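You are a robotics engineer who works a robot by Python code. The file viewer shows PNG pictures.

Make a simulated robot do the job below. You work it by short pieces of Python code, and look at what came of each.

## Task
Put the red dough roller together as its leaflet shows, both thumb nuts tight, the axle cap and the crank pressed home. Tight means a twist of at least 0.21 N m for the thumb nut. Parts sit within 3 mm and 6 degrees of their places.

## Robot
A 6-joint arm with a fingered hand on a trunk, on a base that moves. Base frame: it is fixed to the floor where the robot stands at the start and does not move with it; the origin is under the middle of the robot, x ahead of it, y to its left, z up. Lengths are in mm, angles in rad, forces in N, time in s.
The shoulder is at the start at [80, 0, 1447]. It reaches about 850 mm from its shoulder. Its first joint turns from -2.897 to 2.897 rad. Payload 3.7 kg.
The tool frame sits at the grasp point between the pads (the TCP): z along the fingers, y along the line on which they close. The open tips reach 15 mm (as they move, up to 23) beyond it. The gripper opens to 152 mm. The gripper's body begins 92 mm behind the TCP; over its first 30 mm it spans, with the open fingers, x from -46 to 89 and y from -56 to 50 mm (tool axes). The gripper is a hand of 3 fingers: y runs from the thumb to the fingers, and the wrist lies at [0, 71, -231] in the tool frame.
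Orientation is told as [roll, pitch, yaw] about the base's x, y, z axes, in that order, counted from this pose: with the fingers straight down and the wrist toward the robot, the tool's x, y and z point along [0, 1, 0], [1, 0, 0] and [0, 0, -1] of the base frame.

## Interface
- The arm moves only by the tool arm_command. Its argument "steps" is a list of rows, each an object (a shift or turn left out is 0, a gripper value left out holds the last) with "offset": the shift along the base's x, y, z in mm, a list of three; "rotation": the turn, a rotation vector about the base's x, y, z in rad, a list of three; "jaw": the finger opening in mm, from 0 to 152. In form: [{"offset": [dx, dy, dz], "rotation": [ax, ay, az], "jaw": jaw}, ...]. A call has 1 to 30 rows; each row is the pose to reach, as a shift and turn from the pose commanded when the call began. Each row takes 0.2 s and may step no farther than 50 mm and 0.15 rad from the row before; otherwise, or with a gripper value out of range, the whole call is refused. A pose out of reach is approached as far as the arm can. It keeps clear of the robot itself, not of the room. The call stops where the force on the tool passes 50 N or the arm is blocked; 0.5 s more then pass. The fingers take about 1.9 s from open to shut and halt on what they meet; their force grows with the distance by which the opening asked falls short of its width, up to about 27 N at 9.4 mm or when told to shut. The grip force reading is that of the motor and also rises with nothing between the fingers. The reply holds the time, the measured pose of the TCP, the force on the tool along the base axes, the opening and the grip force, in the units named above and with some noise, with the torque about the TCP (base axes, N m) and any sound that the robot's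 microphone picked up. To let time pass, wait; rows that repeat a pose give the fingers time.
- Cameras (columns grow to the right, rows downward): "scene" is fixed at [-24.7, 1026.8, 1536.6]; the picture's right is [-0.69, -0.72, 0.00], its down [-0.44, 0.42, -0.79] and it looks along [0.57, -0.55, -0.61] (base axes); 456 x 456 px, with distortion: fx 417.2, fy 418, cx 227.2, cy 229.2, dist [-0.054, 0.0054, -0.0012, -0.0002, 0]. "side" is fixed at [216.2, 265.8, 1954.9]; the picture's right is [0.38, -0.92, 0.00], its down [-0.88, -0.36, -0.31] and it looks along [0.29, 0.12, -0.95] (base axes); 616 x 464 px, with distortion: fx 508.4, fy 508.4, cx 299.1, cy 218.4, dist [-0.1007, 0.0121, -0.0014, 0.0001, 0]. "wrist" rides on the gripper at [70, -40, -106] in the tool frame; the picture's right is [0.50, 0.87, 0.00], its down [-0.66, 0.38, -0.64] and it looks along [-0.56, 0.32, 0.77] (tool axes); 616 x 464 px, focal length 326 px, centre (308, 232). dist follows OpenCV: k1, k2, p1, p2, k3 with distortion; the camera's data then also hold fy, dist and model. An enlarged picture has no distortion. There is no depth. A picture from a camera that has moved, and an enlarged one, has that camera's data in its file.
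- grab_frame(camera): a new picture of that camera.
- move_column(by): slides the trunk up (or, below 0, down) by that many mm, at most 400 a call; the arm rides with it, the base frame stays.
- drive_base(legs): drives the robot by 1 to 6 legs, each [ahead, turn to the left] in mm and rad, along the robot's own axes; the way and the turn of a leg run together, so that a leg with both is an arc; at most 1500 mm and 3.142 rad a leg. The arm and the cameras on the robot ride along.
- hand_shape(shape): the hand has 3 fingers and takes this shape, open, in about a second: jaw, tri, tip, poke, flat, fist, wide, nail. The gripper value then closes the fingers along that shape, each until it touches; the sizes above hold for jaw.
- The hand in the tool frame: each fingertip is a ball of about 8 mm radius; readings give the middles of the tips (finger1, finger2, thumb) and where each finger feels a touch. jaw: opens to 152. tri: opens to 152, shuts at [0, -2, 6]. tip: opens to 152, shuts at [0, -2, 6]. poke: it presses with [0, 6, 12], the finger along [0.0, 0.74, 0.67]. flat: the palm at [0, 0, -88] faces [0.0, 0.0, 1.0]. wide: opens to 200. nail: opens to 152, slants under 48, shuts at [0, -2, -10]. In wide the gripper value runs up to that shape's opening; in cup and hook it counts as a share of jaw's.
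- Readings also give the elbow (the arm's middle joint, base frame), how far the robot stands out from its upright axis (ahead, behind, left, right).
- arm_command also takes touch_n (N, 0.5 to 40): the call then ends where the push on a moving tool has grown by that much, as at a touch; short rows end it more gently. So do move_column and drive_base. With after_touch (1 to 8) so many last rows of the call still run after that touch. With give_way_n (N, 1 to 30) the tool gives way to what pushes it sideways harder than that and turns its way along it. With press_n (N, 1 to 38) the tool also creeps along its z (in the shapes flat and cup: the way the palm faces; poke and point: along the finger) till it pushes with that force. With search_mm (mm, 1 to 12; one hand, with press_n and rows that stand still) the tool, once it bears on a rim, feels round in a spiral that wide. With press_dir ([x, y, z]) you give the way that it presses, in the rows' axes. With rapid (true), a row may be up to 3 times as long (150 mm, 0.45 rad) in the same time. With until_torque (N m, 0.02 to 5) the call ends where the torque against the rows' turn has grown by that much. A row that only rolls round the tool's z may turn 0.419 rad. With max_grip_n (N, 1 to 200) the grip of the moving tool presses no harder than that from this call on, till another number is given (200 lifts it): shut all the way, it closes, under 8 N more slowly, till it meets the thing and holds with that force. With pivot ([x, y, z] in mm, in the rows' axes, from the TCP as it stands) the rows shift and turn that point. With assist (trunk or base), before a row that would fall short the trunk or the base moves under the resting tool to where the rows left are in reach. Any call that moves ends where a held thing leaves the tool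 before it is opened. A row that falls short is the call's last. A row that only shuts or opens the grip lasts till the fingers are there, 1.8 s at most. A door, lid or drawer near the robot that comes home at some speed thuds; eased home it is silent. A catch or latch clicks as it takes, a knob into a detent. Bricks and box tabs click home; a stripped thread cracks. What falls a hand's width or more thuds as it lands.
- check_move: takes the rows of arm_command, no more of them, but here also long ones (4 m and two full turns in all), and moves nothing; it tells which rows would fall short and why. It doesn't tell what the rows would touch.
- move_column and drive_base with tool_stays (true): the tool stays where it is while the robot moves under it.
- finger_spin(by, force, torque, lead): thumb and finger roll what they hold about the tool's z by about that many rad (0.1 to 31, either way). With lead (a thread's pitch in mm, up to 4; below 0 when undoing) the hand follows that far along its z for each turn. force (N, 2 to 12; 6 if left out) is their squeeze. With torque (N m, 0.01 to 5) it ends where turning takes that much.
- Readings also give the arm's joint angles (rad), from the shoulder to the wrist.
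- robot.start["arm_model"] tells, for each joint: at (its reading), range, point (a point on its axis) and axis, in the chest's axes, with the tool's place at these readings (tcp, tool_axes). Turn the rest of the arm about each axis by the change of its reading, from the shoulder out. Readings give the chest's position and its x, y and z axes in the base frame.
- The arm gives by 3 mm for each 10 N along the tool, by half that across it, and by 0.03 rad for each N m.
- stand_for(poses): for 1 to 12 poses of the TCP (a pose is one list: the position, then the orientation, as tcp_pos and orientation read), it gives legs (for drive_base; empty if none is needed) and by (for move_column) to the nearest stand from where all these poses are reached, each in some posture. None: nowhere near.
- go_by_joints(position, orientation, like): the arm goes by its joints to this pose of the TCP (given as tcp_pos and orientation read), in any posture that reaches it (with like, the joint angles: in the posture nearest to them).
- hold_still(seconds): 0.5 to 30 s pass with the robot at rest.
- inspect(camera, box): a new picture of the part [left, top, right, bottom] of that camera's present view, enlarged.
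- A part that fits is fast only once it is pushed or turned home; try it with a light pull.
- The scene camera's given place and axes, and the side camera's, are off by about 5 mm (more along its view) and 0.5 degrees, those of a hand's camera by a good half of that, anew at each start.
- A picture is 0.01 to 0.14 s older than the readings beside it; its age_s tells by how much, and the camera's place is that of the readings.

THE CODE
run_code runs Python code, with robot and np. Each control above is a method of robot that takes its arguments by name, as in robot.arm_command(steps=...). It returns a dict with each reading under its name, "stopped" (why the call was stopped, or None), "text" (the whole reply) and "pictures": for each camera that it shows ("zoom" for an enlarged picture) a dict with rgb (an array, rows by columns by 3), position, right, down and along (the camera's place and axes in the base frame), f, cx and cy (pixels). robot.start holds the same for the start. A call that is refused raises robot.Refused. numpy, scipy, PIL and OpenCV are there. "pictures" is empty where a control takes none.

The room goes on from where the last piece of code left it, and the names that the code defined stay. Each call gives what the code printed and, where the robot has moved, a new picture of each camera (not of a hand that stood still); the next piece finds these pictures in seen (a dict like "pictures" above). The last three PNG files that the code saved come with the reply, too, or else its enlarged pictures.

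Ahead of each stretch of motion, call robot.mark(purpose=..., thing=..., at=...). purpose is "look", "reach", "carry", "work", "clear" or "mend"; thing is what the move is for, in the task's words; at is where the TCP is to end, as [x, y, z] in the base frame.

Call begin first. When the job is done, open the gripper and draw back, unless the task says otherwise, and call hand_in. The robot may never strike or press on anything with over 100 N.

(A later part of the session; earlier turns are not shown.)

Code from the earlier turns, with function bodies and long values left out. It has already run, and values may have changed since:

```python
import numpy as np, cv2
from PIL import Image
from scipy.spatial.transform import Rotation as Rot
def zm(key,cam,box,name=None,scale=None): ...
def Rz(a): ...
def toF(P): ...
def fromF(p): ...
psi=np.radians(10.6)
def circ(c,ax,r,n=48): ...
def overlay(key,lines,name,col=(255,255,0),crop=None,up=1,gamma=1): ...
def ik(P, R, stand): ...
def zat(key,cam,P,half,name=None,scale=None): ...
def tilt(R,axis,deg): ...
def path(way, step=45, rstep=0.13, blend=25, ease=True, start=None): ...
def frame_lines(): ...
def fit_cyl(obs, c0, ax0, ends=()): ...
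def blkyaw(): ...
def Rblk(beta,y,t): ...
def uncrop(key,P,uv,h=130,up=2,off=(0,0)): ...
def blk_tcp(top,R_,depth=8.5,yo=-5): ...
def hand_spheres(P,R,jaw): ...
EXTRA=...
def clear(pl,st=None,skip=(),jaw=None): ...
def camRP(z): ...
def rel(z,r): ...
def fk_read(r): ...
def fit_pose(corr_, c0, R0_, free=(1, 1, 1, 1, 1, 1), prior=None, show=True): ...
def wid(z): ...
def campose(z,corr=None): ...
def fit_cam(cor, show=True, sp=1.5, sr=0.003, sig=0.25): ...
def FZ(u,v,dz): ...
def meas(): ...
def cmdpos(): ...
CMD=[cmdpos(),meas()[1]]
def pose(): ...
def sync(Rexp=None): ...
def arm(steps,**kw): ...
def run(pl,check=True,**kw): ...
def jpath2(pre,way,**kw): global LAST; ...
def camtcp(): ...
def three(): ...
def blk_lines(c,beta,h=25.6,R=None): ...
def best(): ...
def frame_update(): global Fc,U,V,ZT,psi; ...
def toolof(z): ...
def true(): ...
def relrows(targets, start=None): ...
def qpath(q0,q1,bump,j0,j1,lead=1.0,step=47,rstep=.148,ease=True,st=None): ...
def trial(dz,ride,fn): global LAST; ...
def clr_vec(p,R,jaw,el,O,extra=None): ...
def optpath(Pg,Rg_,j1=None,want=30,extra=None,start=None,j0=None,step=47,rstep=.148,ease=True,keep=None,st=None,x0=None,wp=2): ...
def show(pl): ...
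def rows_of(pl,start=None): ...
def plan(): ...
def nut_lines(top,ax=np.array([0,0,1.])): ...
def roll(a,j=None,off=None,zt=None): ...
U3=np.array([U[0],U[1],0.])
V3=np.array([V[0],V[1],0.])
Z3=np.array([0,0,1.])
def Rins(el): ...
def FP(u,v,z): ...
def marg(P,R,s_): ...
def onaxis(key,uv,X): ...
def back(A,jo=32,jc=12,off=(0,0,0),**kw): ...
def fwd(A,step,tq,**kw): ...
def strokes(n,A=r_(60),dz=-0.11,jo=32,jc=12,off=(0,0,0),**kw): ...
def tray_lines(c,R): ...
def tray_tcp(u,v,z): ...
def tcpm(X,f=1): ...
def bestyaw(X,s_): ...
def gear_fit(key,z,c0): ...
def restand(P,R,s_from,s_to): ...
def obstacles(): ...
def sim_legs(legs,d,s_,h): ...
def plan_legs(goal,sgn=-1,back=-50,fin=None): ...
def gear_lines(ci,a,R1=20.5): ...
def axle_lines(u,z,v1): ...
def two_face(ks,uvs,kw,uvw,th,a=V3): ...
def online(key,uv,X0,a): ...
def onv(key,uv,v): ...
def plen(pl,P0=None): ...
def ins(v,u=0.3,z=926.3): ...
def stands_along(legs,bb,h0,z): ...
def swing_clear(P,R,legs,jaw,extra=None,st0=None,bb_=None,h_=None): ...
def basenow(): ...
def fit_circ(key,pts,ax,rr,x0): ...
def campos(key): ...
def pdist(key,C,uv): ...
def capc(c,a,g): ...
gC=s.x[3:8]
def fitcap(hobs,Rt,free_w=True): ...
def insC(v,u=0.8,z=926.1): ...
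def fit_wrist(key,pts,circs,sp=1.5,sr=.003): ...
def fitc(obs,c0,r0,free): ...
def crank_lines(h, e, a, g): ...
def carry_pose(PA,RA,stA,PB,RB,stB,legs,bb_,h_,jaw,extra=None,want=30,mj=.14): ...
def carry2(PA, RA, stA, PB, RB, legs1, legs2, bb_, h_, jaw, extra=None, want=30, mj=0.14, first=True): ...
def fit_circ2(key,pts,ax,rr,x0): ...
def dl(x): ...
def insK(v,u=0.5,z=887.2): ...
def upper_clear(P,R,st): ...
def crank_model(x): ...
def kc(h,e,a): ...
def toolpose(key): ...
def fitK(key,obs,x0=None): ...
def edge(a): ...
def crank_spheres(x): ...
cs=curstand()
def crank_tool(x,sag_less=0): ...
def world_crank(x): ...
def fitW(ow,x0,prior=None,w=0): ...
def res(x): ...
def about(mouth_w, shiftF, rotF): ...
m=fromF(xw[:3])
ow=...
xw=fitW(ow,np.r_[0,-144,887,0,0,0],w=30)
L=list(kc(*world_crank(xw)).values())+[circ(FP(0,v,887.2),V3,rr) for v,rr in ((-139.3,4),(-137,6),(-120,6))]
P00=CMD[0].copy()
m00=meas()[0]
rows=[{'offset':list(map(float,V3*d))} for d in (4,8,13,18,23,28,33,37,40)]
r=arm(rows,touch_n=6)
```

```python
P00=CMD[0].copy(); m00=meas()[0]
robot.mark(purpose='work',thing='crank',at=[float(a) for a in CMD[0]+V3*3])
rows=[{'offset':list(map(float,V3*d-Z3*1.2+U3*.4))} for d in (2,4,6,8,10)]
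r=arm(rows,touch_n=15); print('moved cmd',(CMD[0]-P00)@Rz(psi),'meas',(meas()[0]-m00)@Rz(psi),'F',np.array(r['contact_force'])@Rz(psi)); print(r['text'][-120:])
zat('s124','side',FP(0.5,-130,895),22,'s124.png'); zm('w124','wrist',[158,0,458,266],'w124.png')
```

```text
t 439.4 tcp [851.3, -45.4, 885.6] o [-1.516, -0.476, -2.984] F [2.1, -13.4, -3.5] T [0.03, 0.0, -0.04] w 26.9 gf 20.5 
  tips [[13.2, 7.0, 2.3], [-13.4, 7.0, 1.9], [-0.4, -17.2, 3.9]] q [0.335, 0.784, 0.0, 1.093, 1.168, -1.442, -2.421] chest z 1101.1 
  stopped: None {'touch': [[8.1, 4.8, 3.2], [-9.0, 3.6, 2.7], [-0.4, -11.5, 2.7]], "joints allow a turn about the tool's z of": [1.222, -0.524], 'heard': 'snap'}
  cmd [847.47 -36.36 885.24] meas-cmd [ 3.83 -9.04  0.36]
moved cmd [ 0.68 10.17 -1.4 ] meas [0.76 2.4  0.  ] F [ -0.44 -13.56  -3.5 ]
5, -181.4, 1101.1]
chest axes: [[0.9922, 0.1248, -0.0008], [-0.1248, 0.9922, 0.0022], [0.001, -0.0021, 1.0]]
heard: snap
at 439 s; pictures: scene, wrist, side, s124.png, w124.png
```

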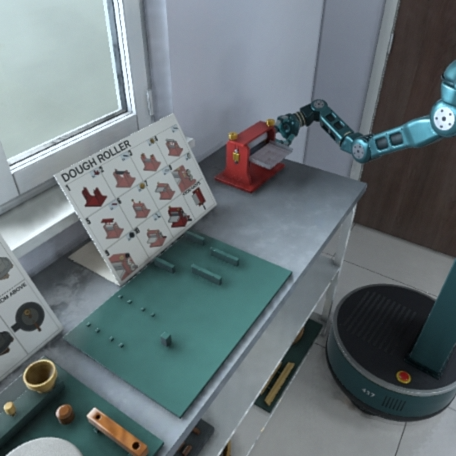

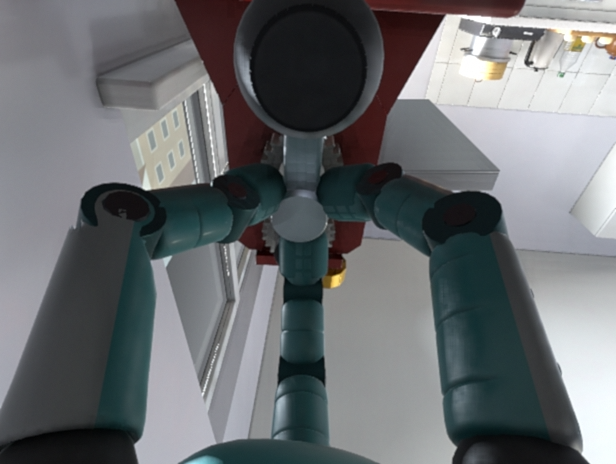

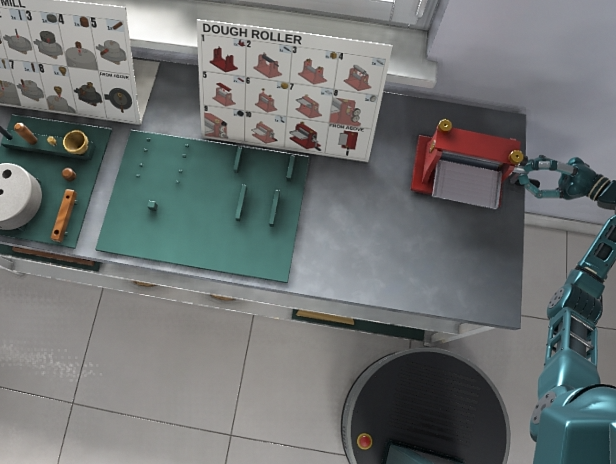

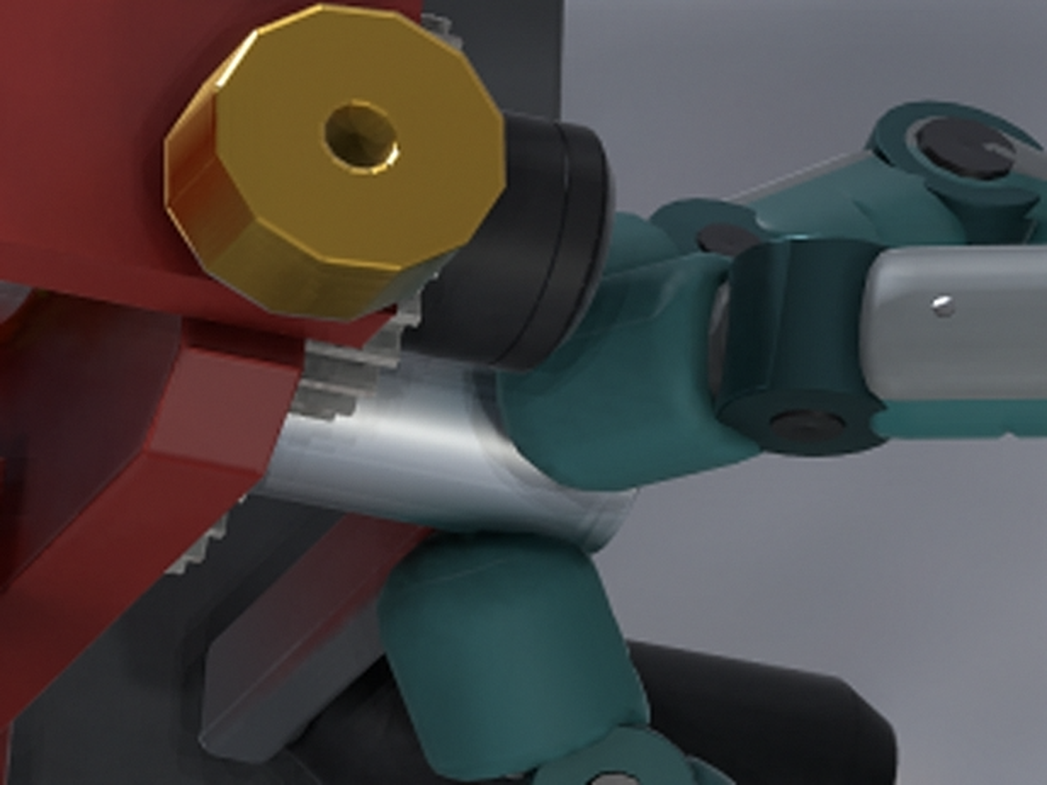

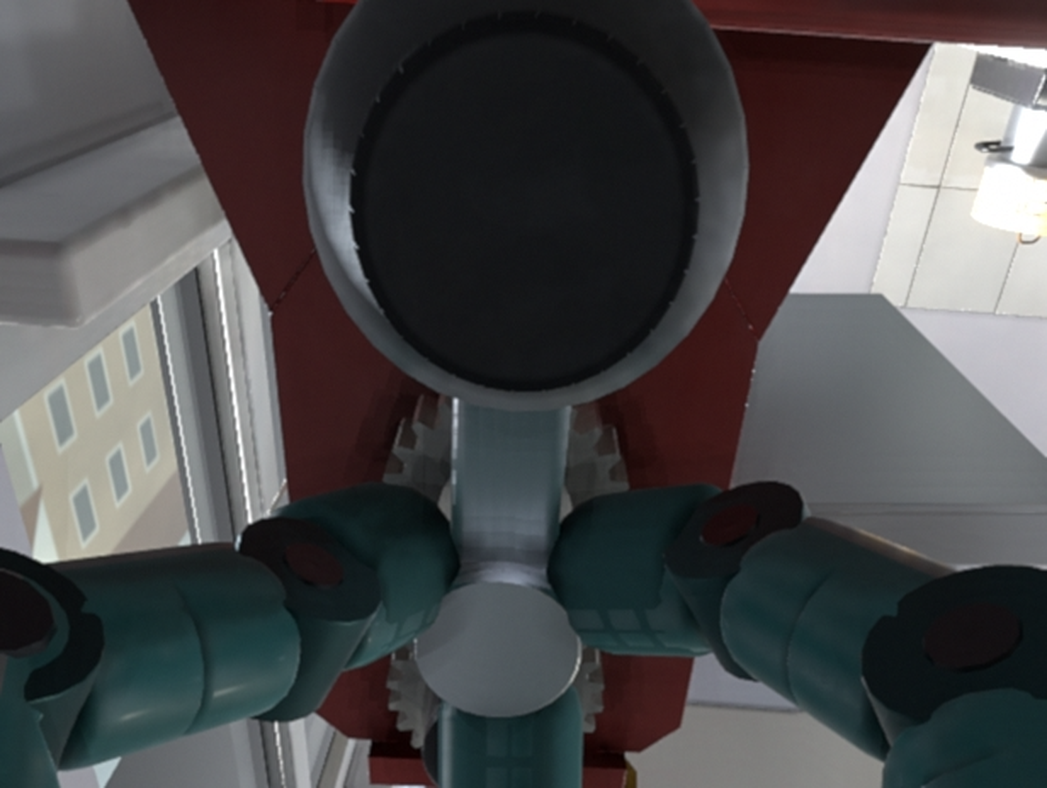

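```python
P00=CMD[0].copy(); m00=meas()[0]
rows=[{'offset':list(map(float,-V3*d))} for d in (8,15,15)]
r=arm(rows); print('moved cmd',(CMD[0]-P00)@Rz(psi),'meas',(meas()[0]-m00)@Rz(psi),'F',np.array(r['contact_force'])@Rz(psi)); print(r['text'][-120:])
zat('s125','side',FP(0.5,-130,895),22,'s125.png')
```

```text
t 440.5 tcp [850.1, -47.2, 885.7] o [-1.518, -0.478, -2.973] F [0.1, 4.4, -3.1] T [0.0, 0.0, -0.03] w 26.5 gf 20.1 
  tips [[13.2, 7.0, 2.3], [-13.0, 8.0, 3.2], [-0.4, -17.2, 3.9]] q [0.347, 0.796, 0.0, 1.063, 1.18, -1.452, -2.44] chest z 1100.7 
  stopped: None {'touch': [[8.3, 4.7, 2.1], [-9.0, 3.9, 2.7], [-1.0, -10.7, 2.8]], "joints allow a turn about the tool's z of": [1.047, -0.524]}
  cmd [850.4  -51.19 885.36] meas-cmd [-0.3   3.99  0.34]
moved cmd [  0.11 -15.12   0.12] meas [-1.52 -1.54  0.1 ] F [ 0.92  4.3  -3.1 ]
sition: [237.1, -177.7, 1100.7]
chest axes: [[0.9919, 0.127, -0.0008], [-0.127, 0.9919, -0.0009], [0.0006, 0.0009, 1.0]]
at 441 s; pictures: scene, wrist, side, s125.png
```

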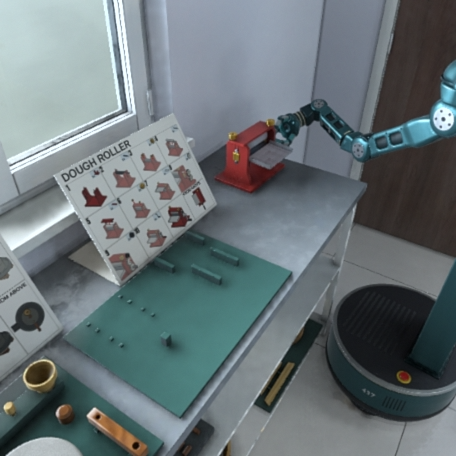

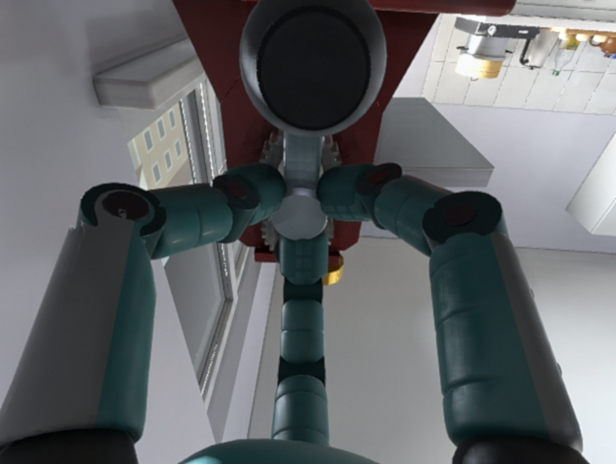

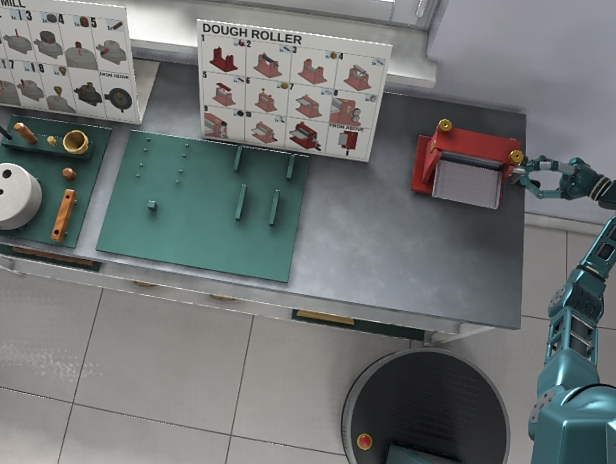

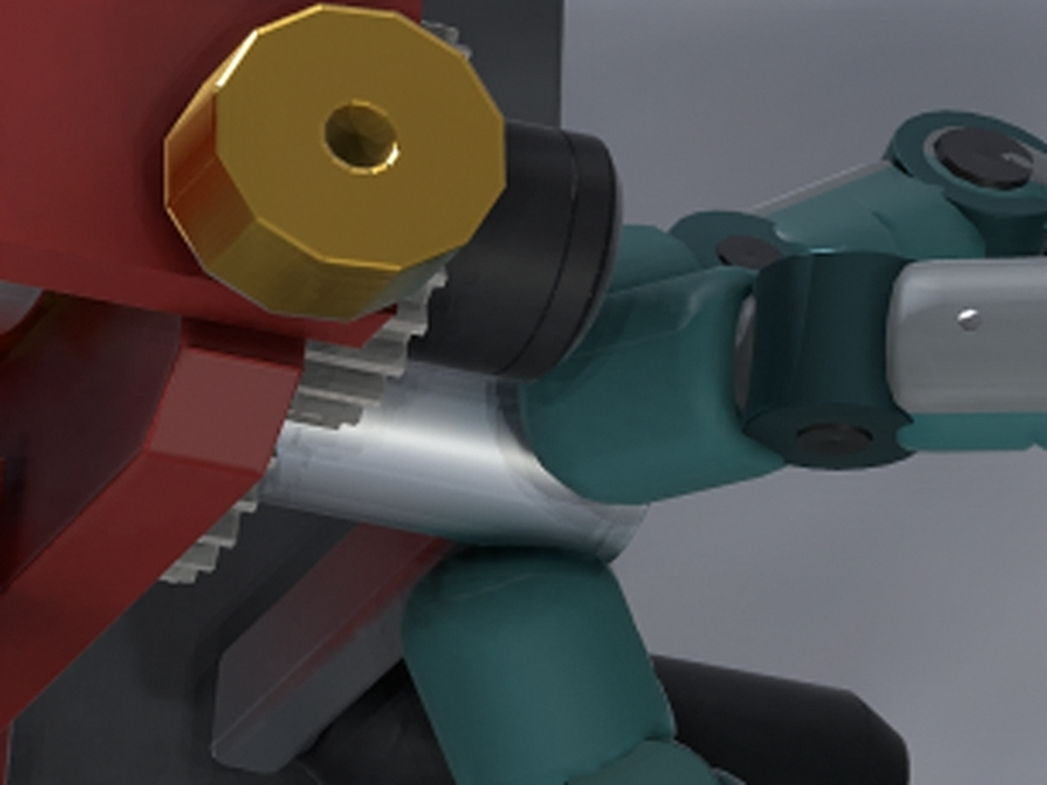

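```python
EXTRA['hubOn']=(FP(0.3,-123.5,887.2),Rz(psi),[11,20,11]); EXTRA['armOn']=(FP(0.3,-135.5,850),Rz(psi),[7,3,34]); EXTRA['handleOn']=(FP(0.3,-169,823.3),Rz(psi),[11.5,30,11.5])
Pe=FP(-12,-228,955); Re=tilt(CMD[1],U3,-12); print(Re[:,2]@Rz(psi))
P1=CMD[0]-V3*24
pl=[(CMD[0].copy(),CMD[1],34.),(CMD[0]-V3*8,CMD[1],35.),(P1,CMD[1],38.)]+[(p,R,38+22*(i+1)/4) for i,(p,R,_) in enumerate(path([(Pe,Re)],start=(P1,CMD[1]),step=40))]
show(pl); print([j for _,_,j in pl]); print(np.array([toF(p) for p,_,_ in pl]).round().T)
for p,R,j in pl:
    O=obstacles(); d=dict(zip(O.keys(),clr_vec(p,R,j,ik(p,R,cs)[0][0][2],O).round())); print({k:v for k,v in d.items() if v<25})
print(robot.check_move(steps=rows_of(pl))['text'])
```

```text
[-0.    0.97 -0.25]
rows 7 Dmax 566 joint margin 0.32 max dq 0.07 lowest elbow [  43. -355.  887.]
clear {'axLo': (9, 0, 19), 'axUp': (17, 0, 19), 'gearLo': (27, 0, 19), 'gearUp': (27, 0, 19), 'capUp': (7, 0, 19), 'hubOn': (2, 0, 29), 'armOn': (6, 0, 29), 'handleOn': (26, 1, 7)}
[[ 349.  348.  348.  345.  341.  336.  334.]
 [-245. -253. -269. -279. -298. -317. -327.]
 [ 885.  885.  885.  897.  920.  943.  955.]]
[34.0, 35.0, 38.0, 43.5, 49.0, 54.5, 60.0]
[[  -1.   -1.   -1.   -3.   -6.  -10.  -12.]
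 [-146. -154. -170. -180. -199. -218. -228.]
 [ 885.  885.  885.  897.  920.  943.  955.]]
{'axLo': np.float64(9.0), 'axUp': np.float64(17.0), 'capUp': np.float64(7.0), 'hubOn': np.float64(2.0), 'armOn': np.float64(6.0)}
{'axLo': np.float64(11.0), 'axUp': np.float64(24.0), 'capUp': np.float64(15.0), 'hubOn': np.float64(4.0), 'armOn': np.float64(9.0)}
{'axLo': np.float64(22.0), 'hubOn': np.float64(15.0), 'armOn': np.float64(22.0)}
{}
{}
{}
{}
every row is in reach
fingertips at the last pose, as now bent (base frame): [[843.0, -135.0, 946.0], [852.0, -127.0, 969.0], [869.0, -129.0, 946.0]]
at 441 s; pictures: scene, wrist, side
```

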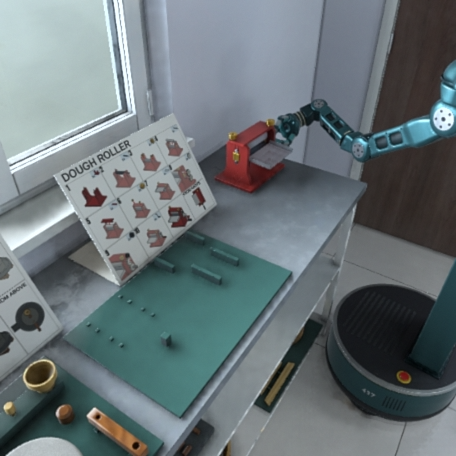

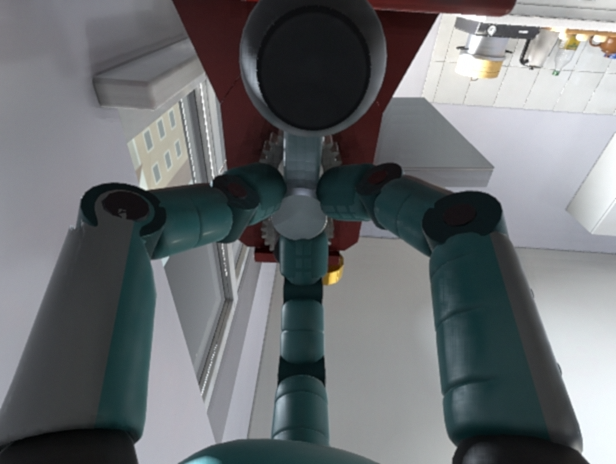

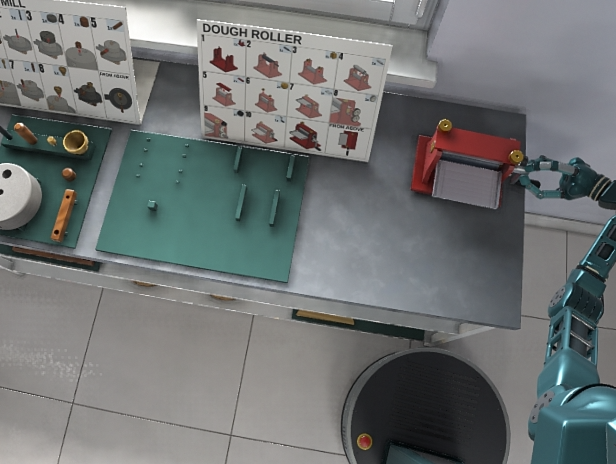

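```python
robot.mark(purpose='clear',thing='crank',at=[float(a) for a in Pe])
rows=rows_of(pl); rows[0]={'jaw':34.0}
r=arm(rows)
zm('w126','wrist',[158,0,458,226],'w126.png'); zat('s126','side',FP(0,-40,900),75,'s126.png',scale=2.2); zat('c126','scene',FP(-20,-20,890),52,'c126.png',scale=2.4)
```

```text
t 443.7 tcp [853.1, -136.0, 956.0] o [-1.287, -0.468, -3.086] F [-0.8, -0.1, -0.4] T [-0.02, 0.01, -0.02] w 60.7 gf 0.1 
  tips [[33.0, 18.5, 5.4], [-33.2, 18.1, 6.0], [0.1, -38.7, 6.0]] q [0.478, 0.993, 0.0, 1.103, 1.054, -1.684, -2.391] chest z 1101.9 
  stopped: None {"joints allow a turn about the tool's z of": [0.698, -0.524]}
  cmd [ 854.07 -133.7   955.14] meas-cmd [-0.97 -2.3   0.86]
at 444 s; pictures: scene, wrist, side, w126.png, s126.png, c126.png
```

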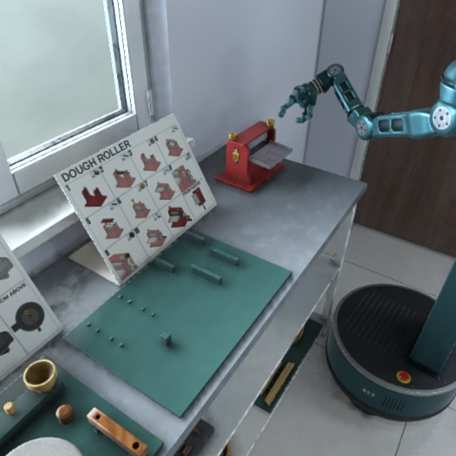

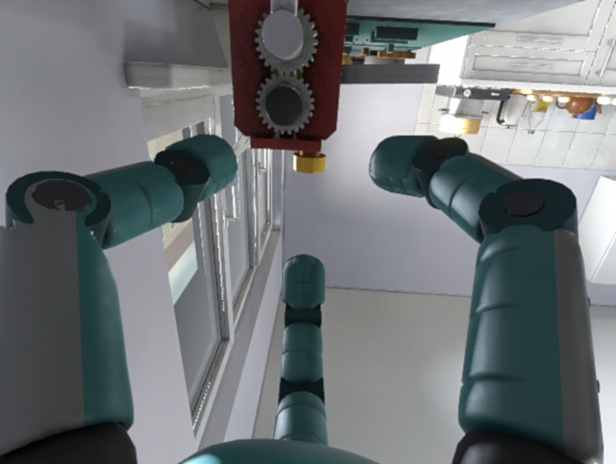

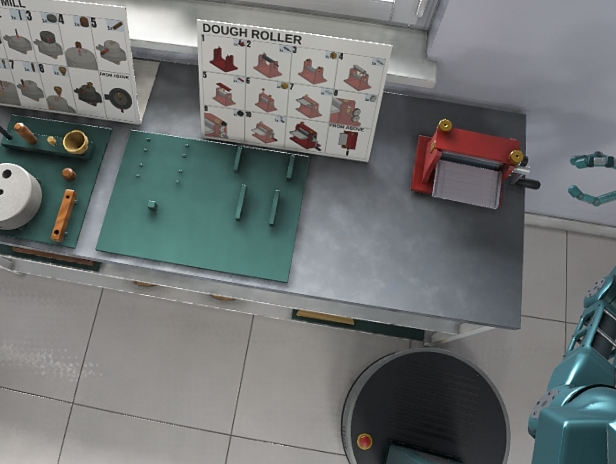

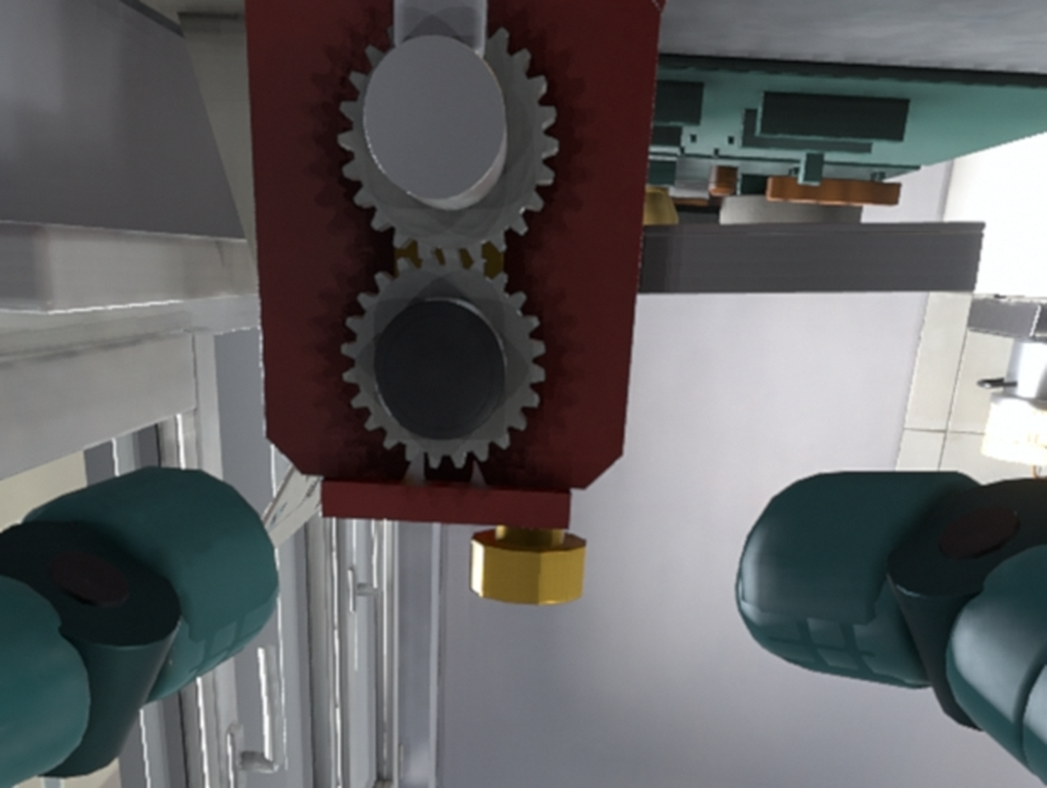

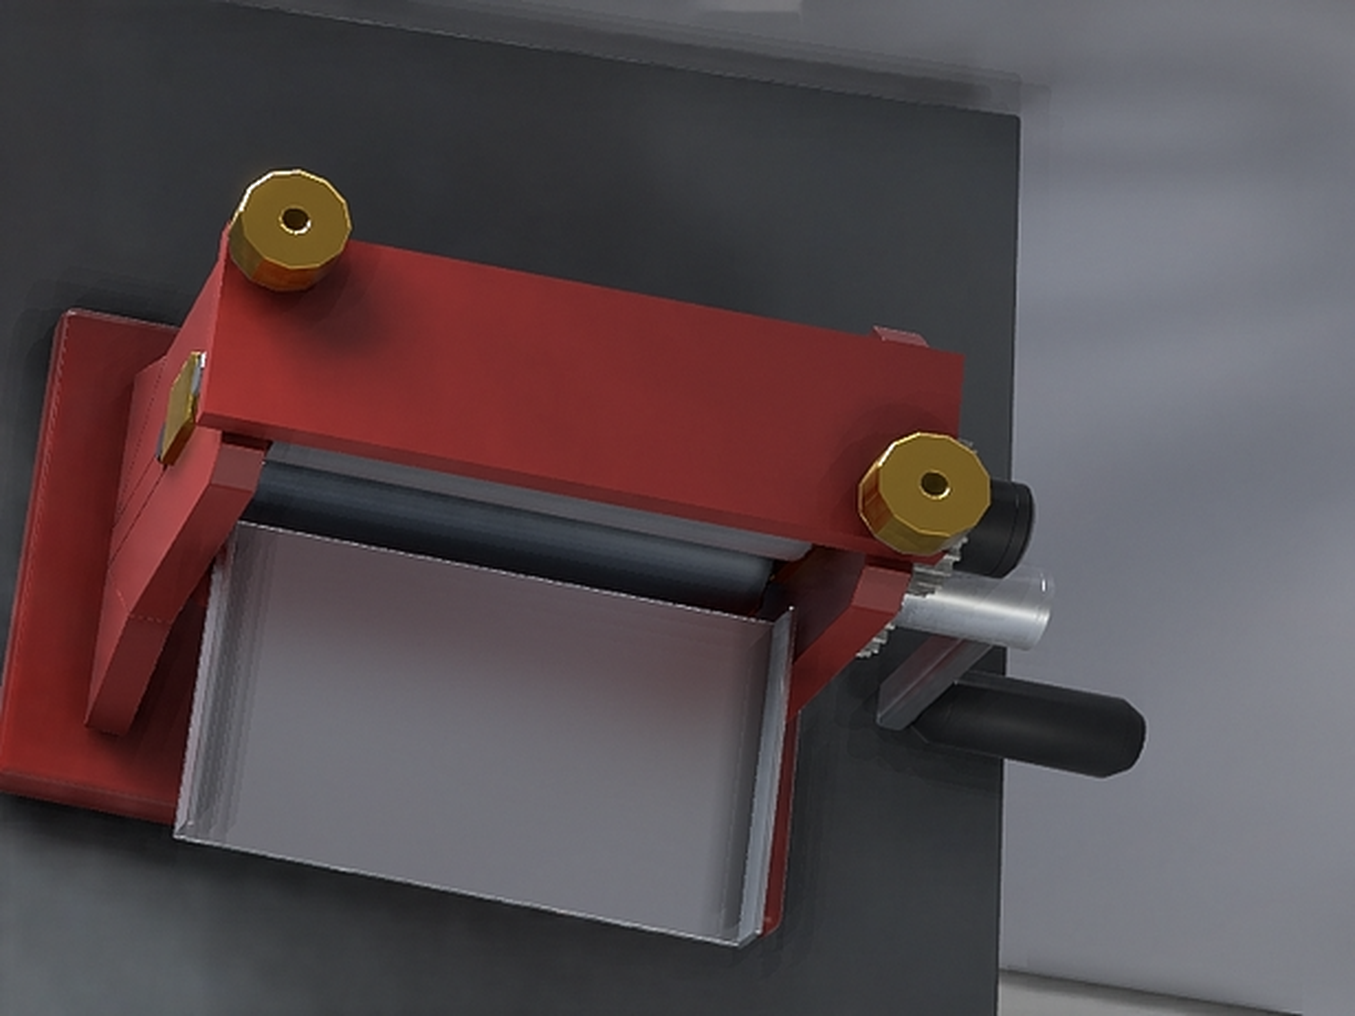

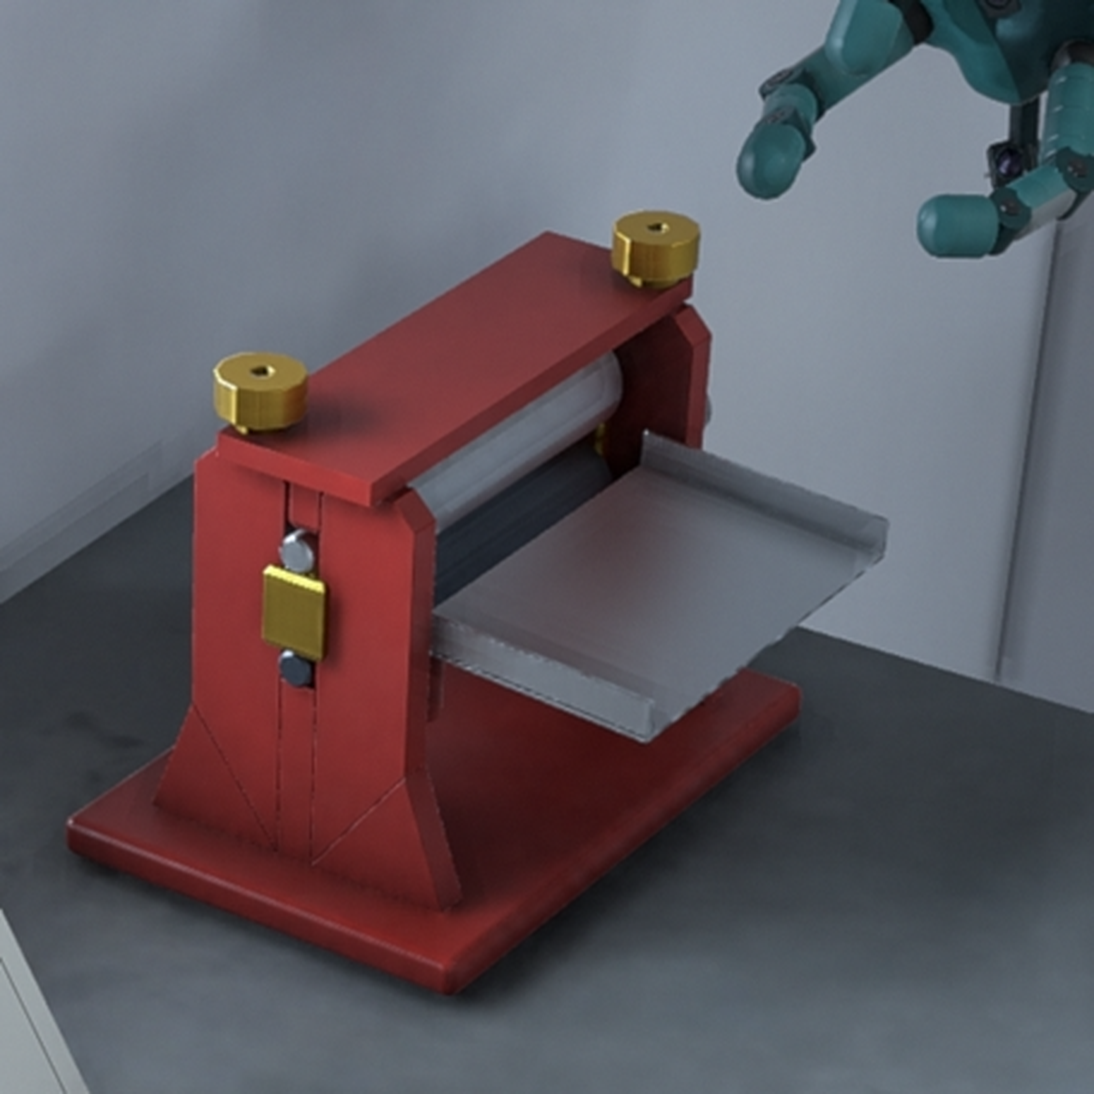

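```python
zat('s127','side',FP(0,-140,870),30,'s127.png')
x=np.r_[0,-104.3,887.2,0,0,0]
L=list(kc(*world_crank(x)).values())+list(capc(FP(0.3,-120.3,926.1),V3,gC).values())+[circ(FP(0.1,-104,z),V3,20.8) for z in (887.2,926.1)]
overlay('s127',L,'o1.png',gamma=.75)
ims=[]
for cam in ('side','scene'):
    a=robot.start['pictures'][cam]['rgb']; b=robot.grab_frame(camera=cam)['pictures'][cam]['rgb']
    d=np.clip(np.abs(a.astype(float)-b).mean(2)*4,0,255).astype(np.uint8)
    row=np.hstack([a,b,np.dstack([d]*3)]); Image.fromarray(row).save('cmp_%s.png'%cam)
```

```text
at 444 s; pictures: o1.png, cmp_side.png, cmp_scene.png
```

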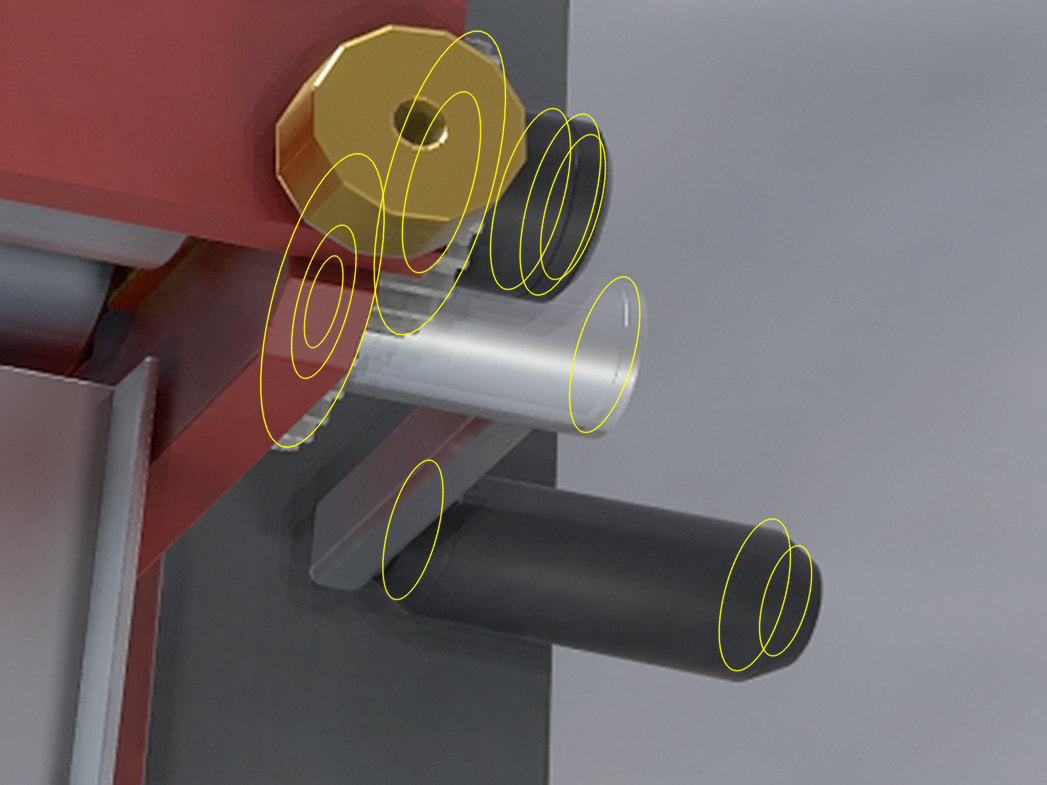

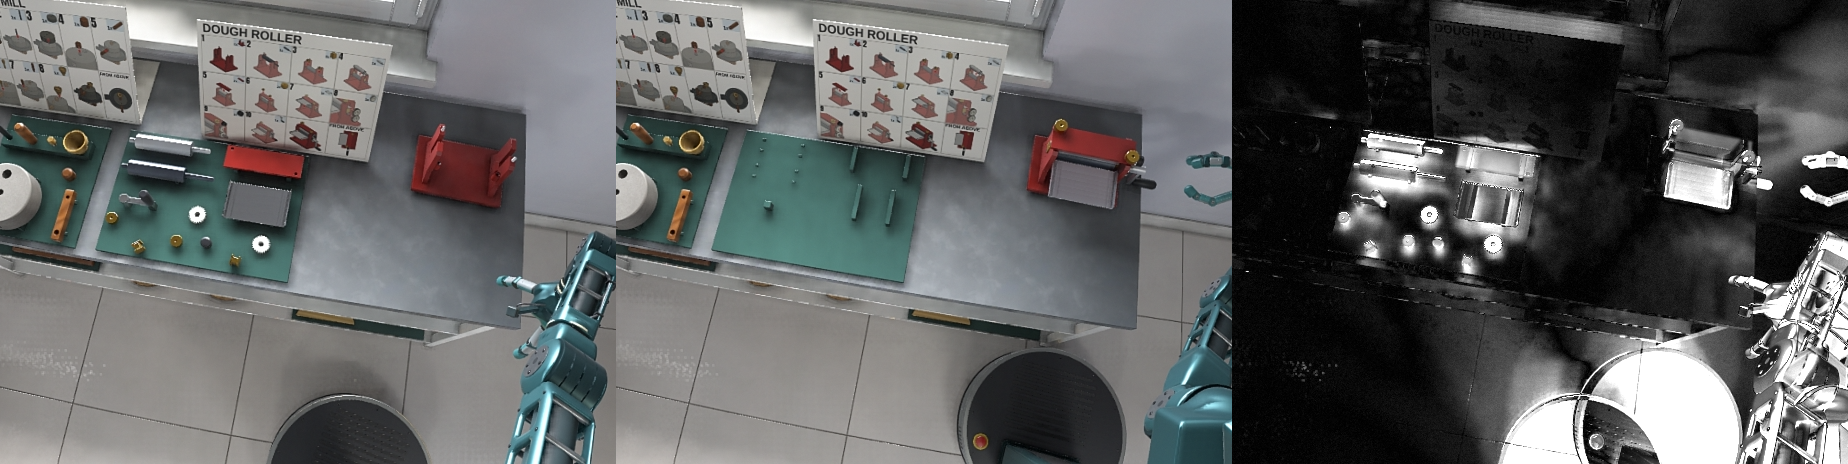

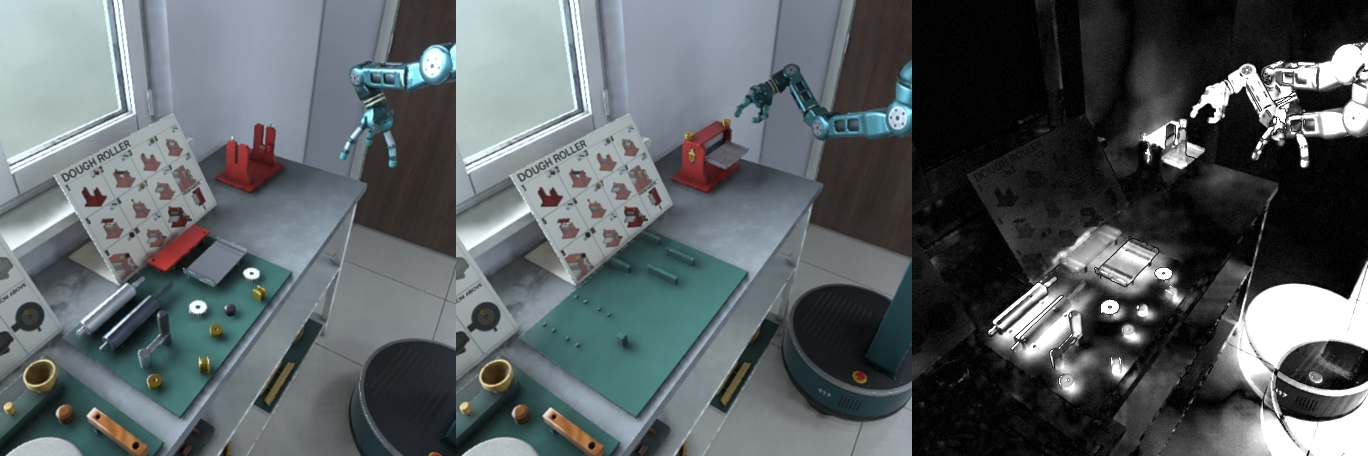

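Request:
hand_in()

```text
Handed in.
```

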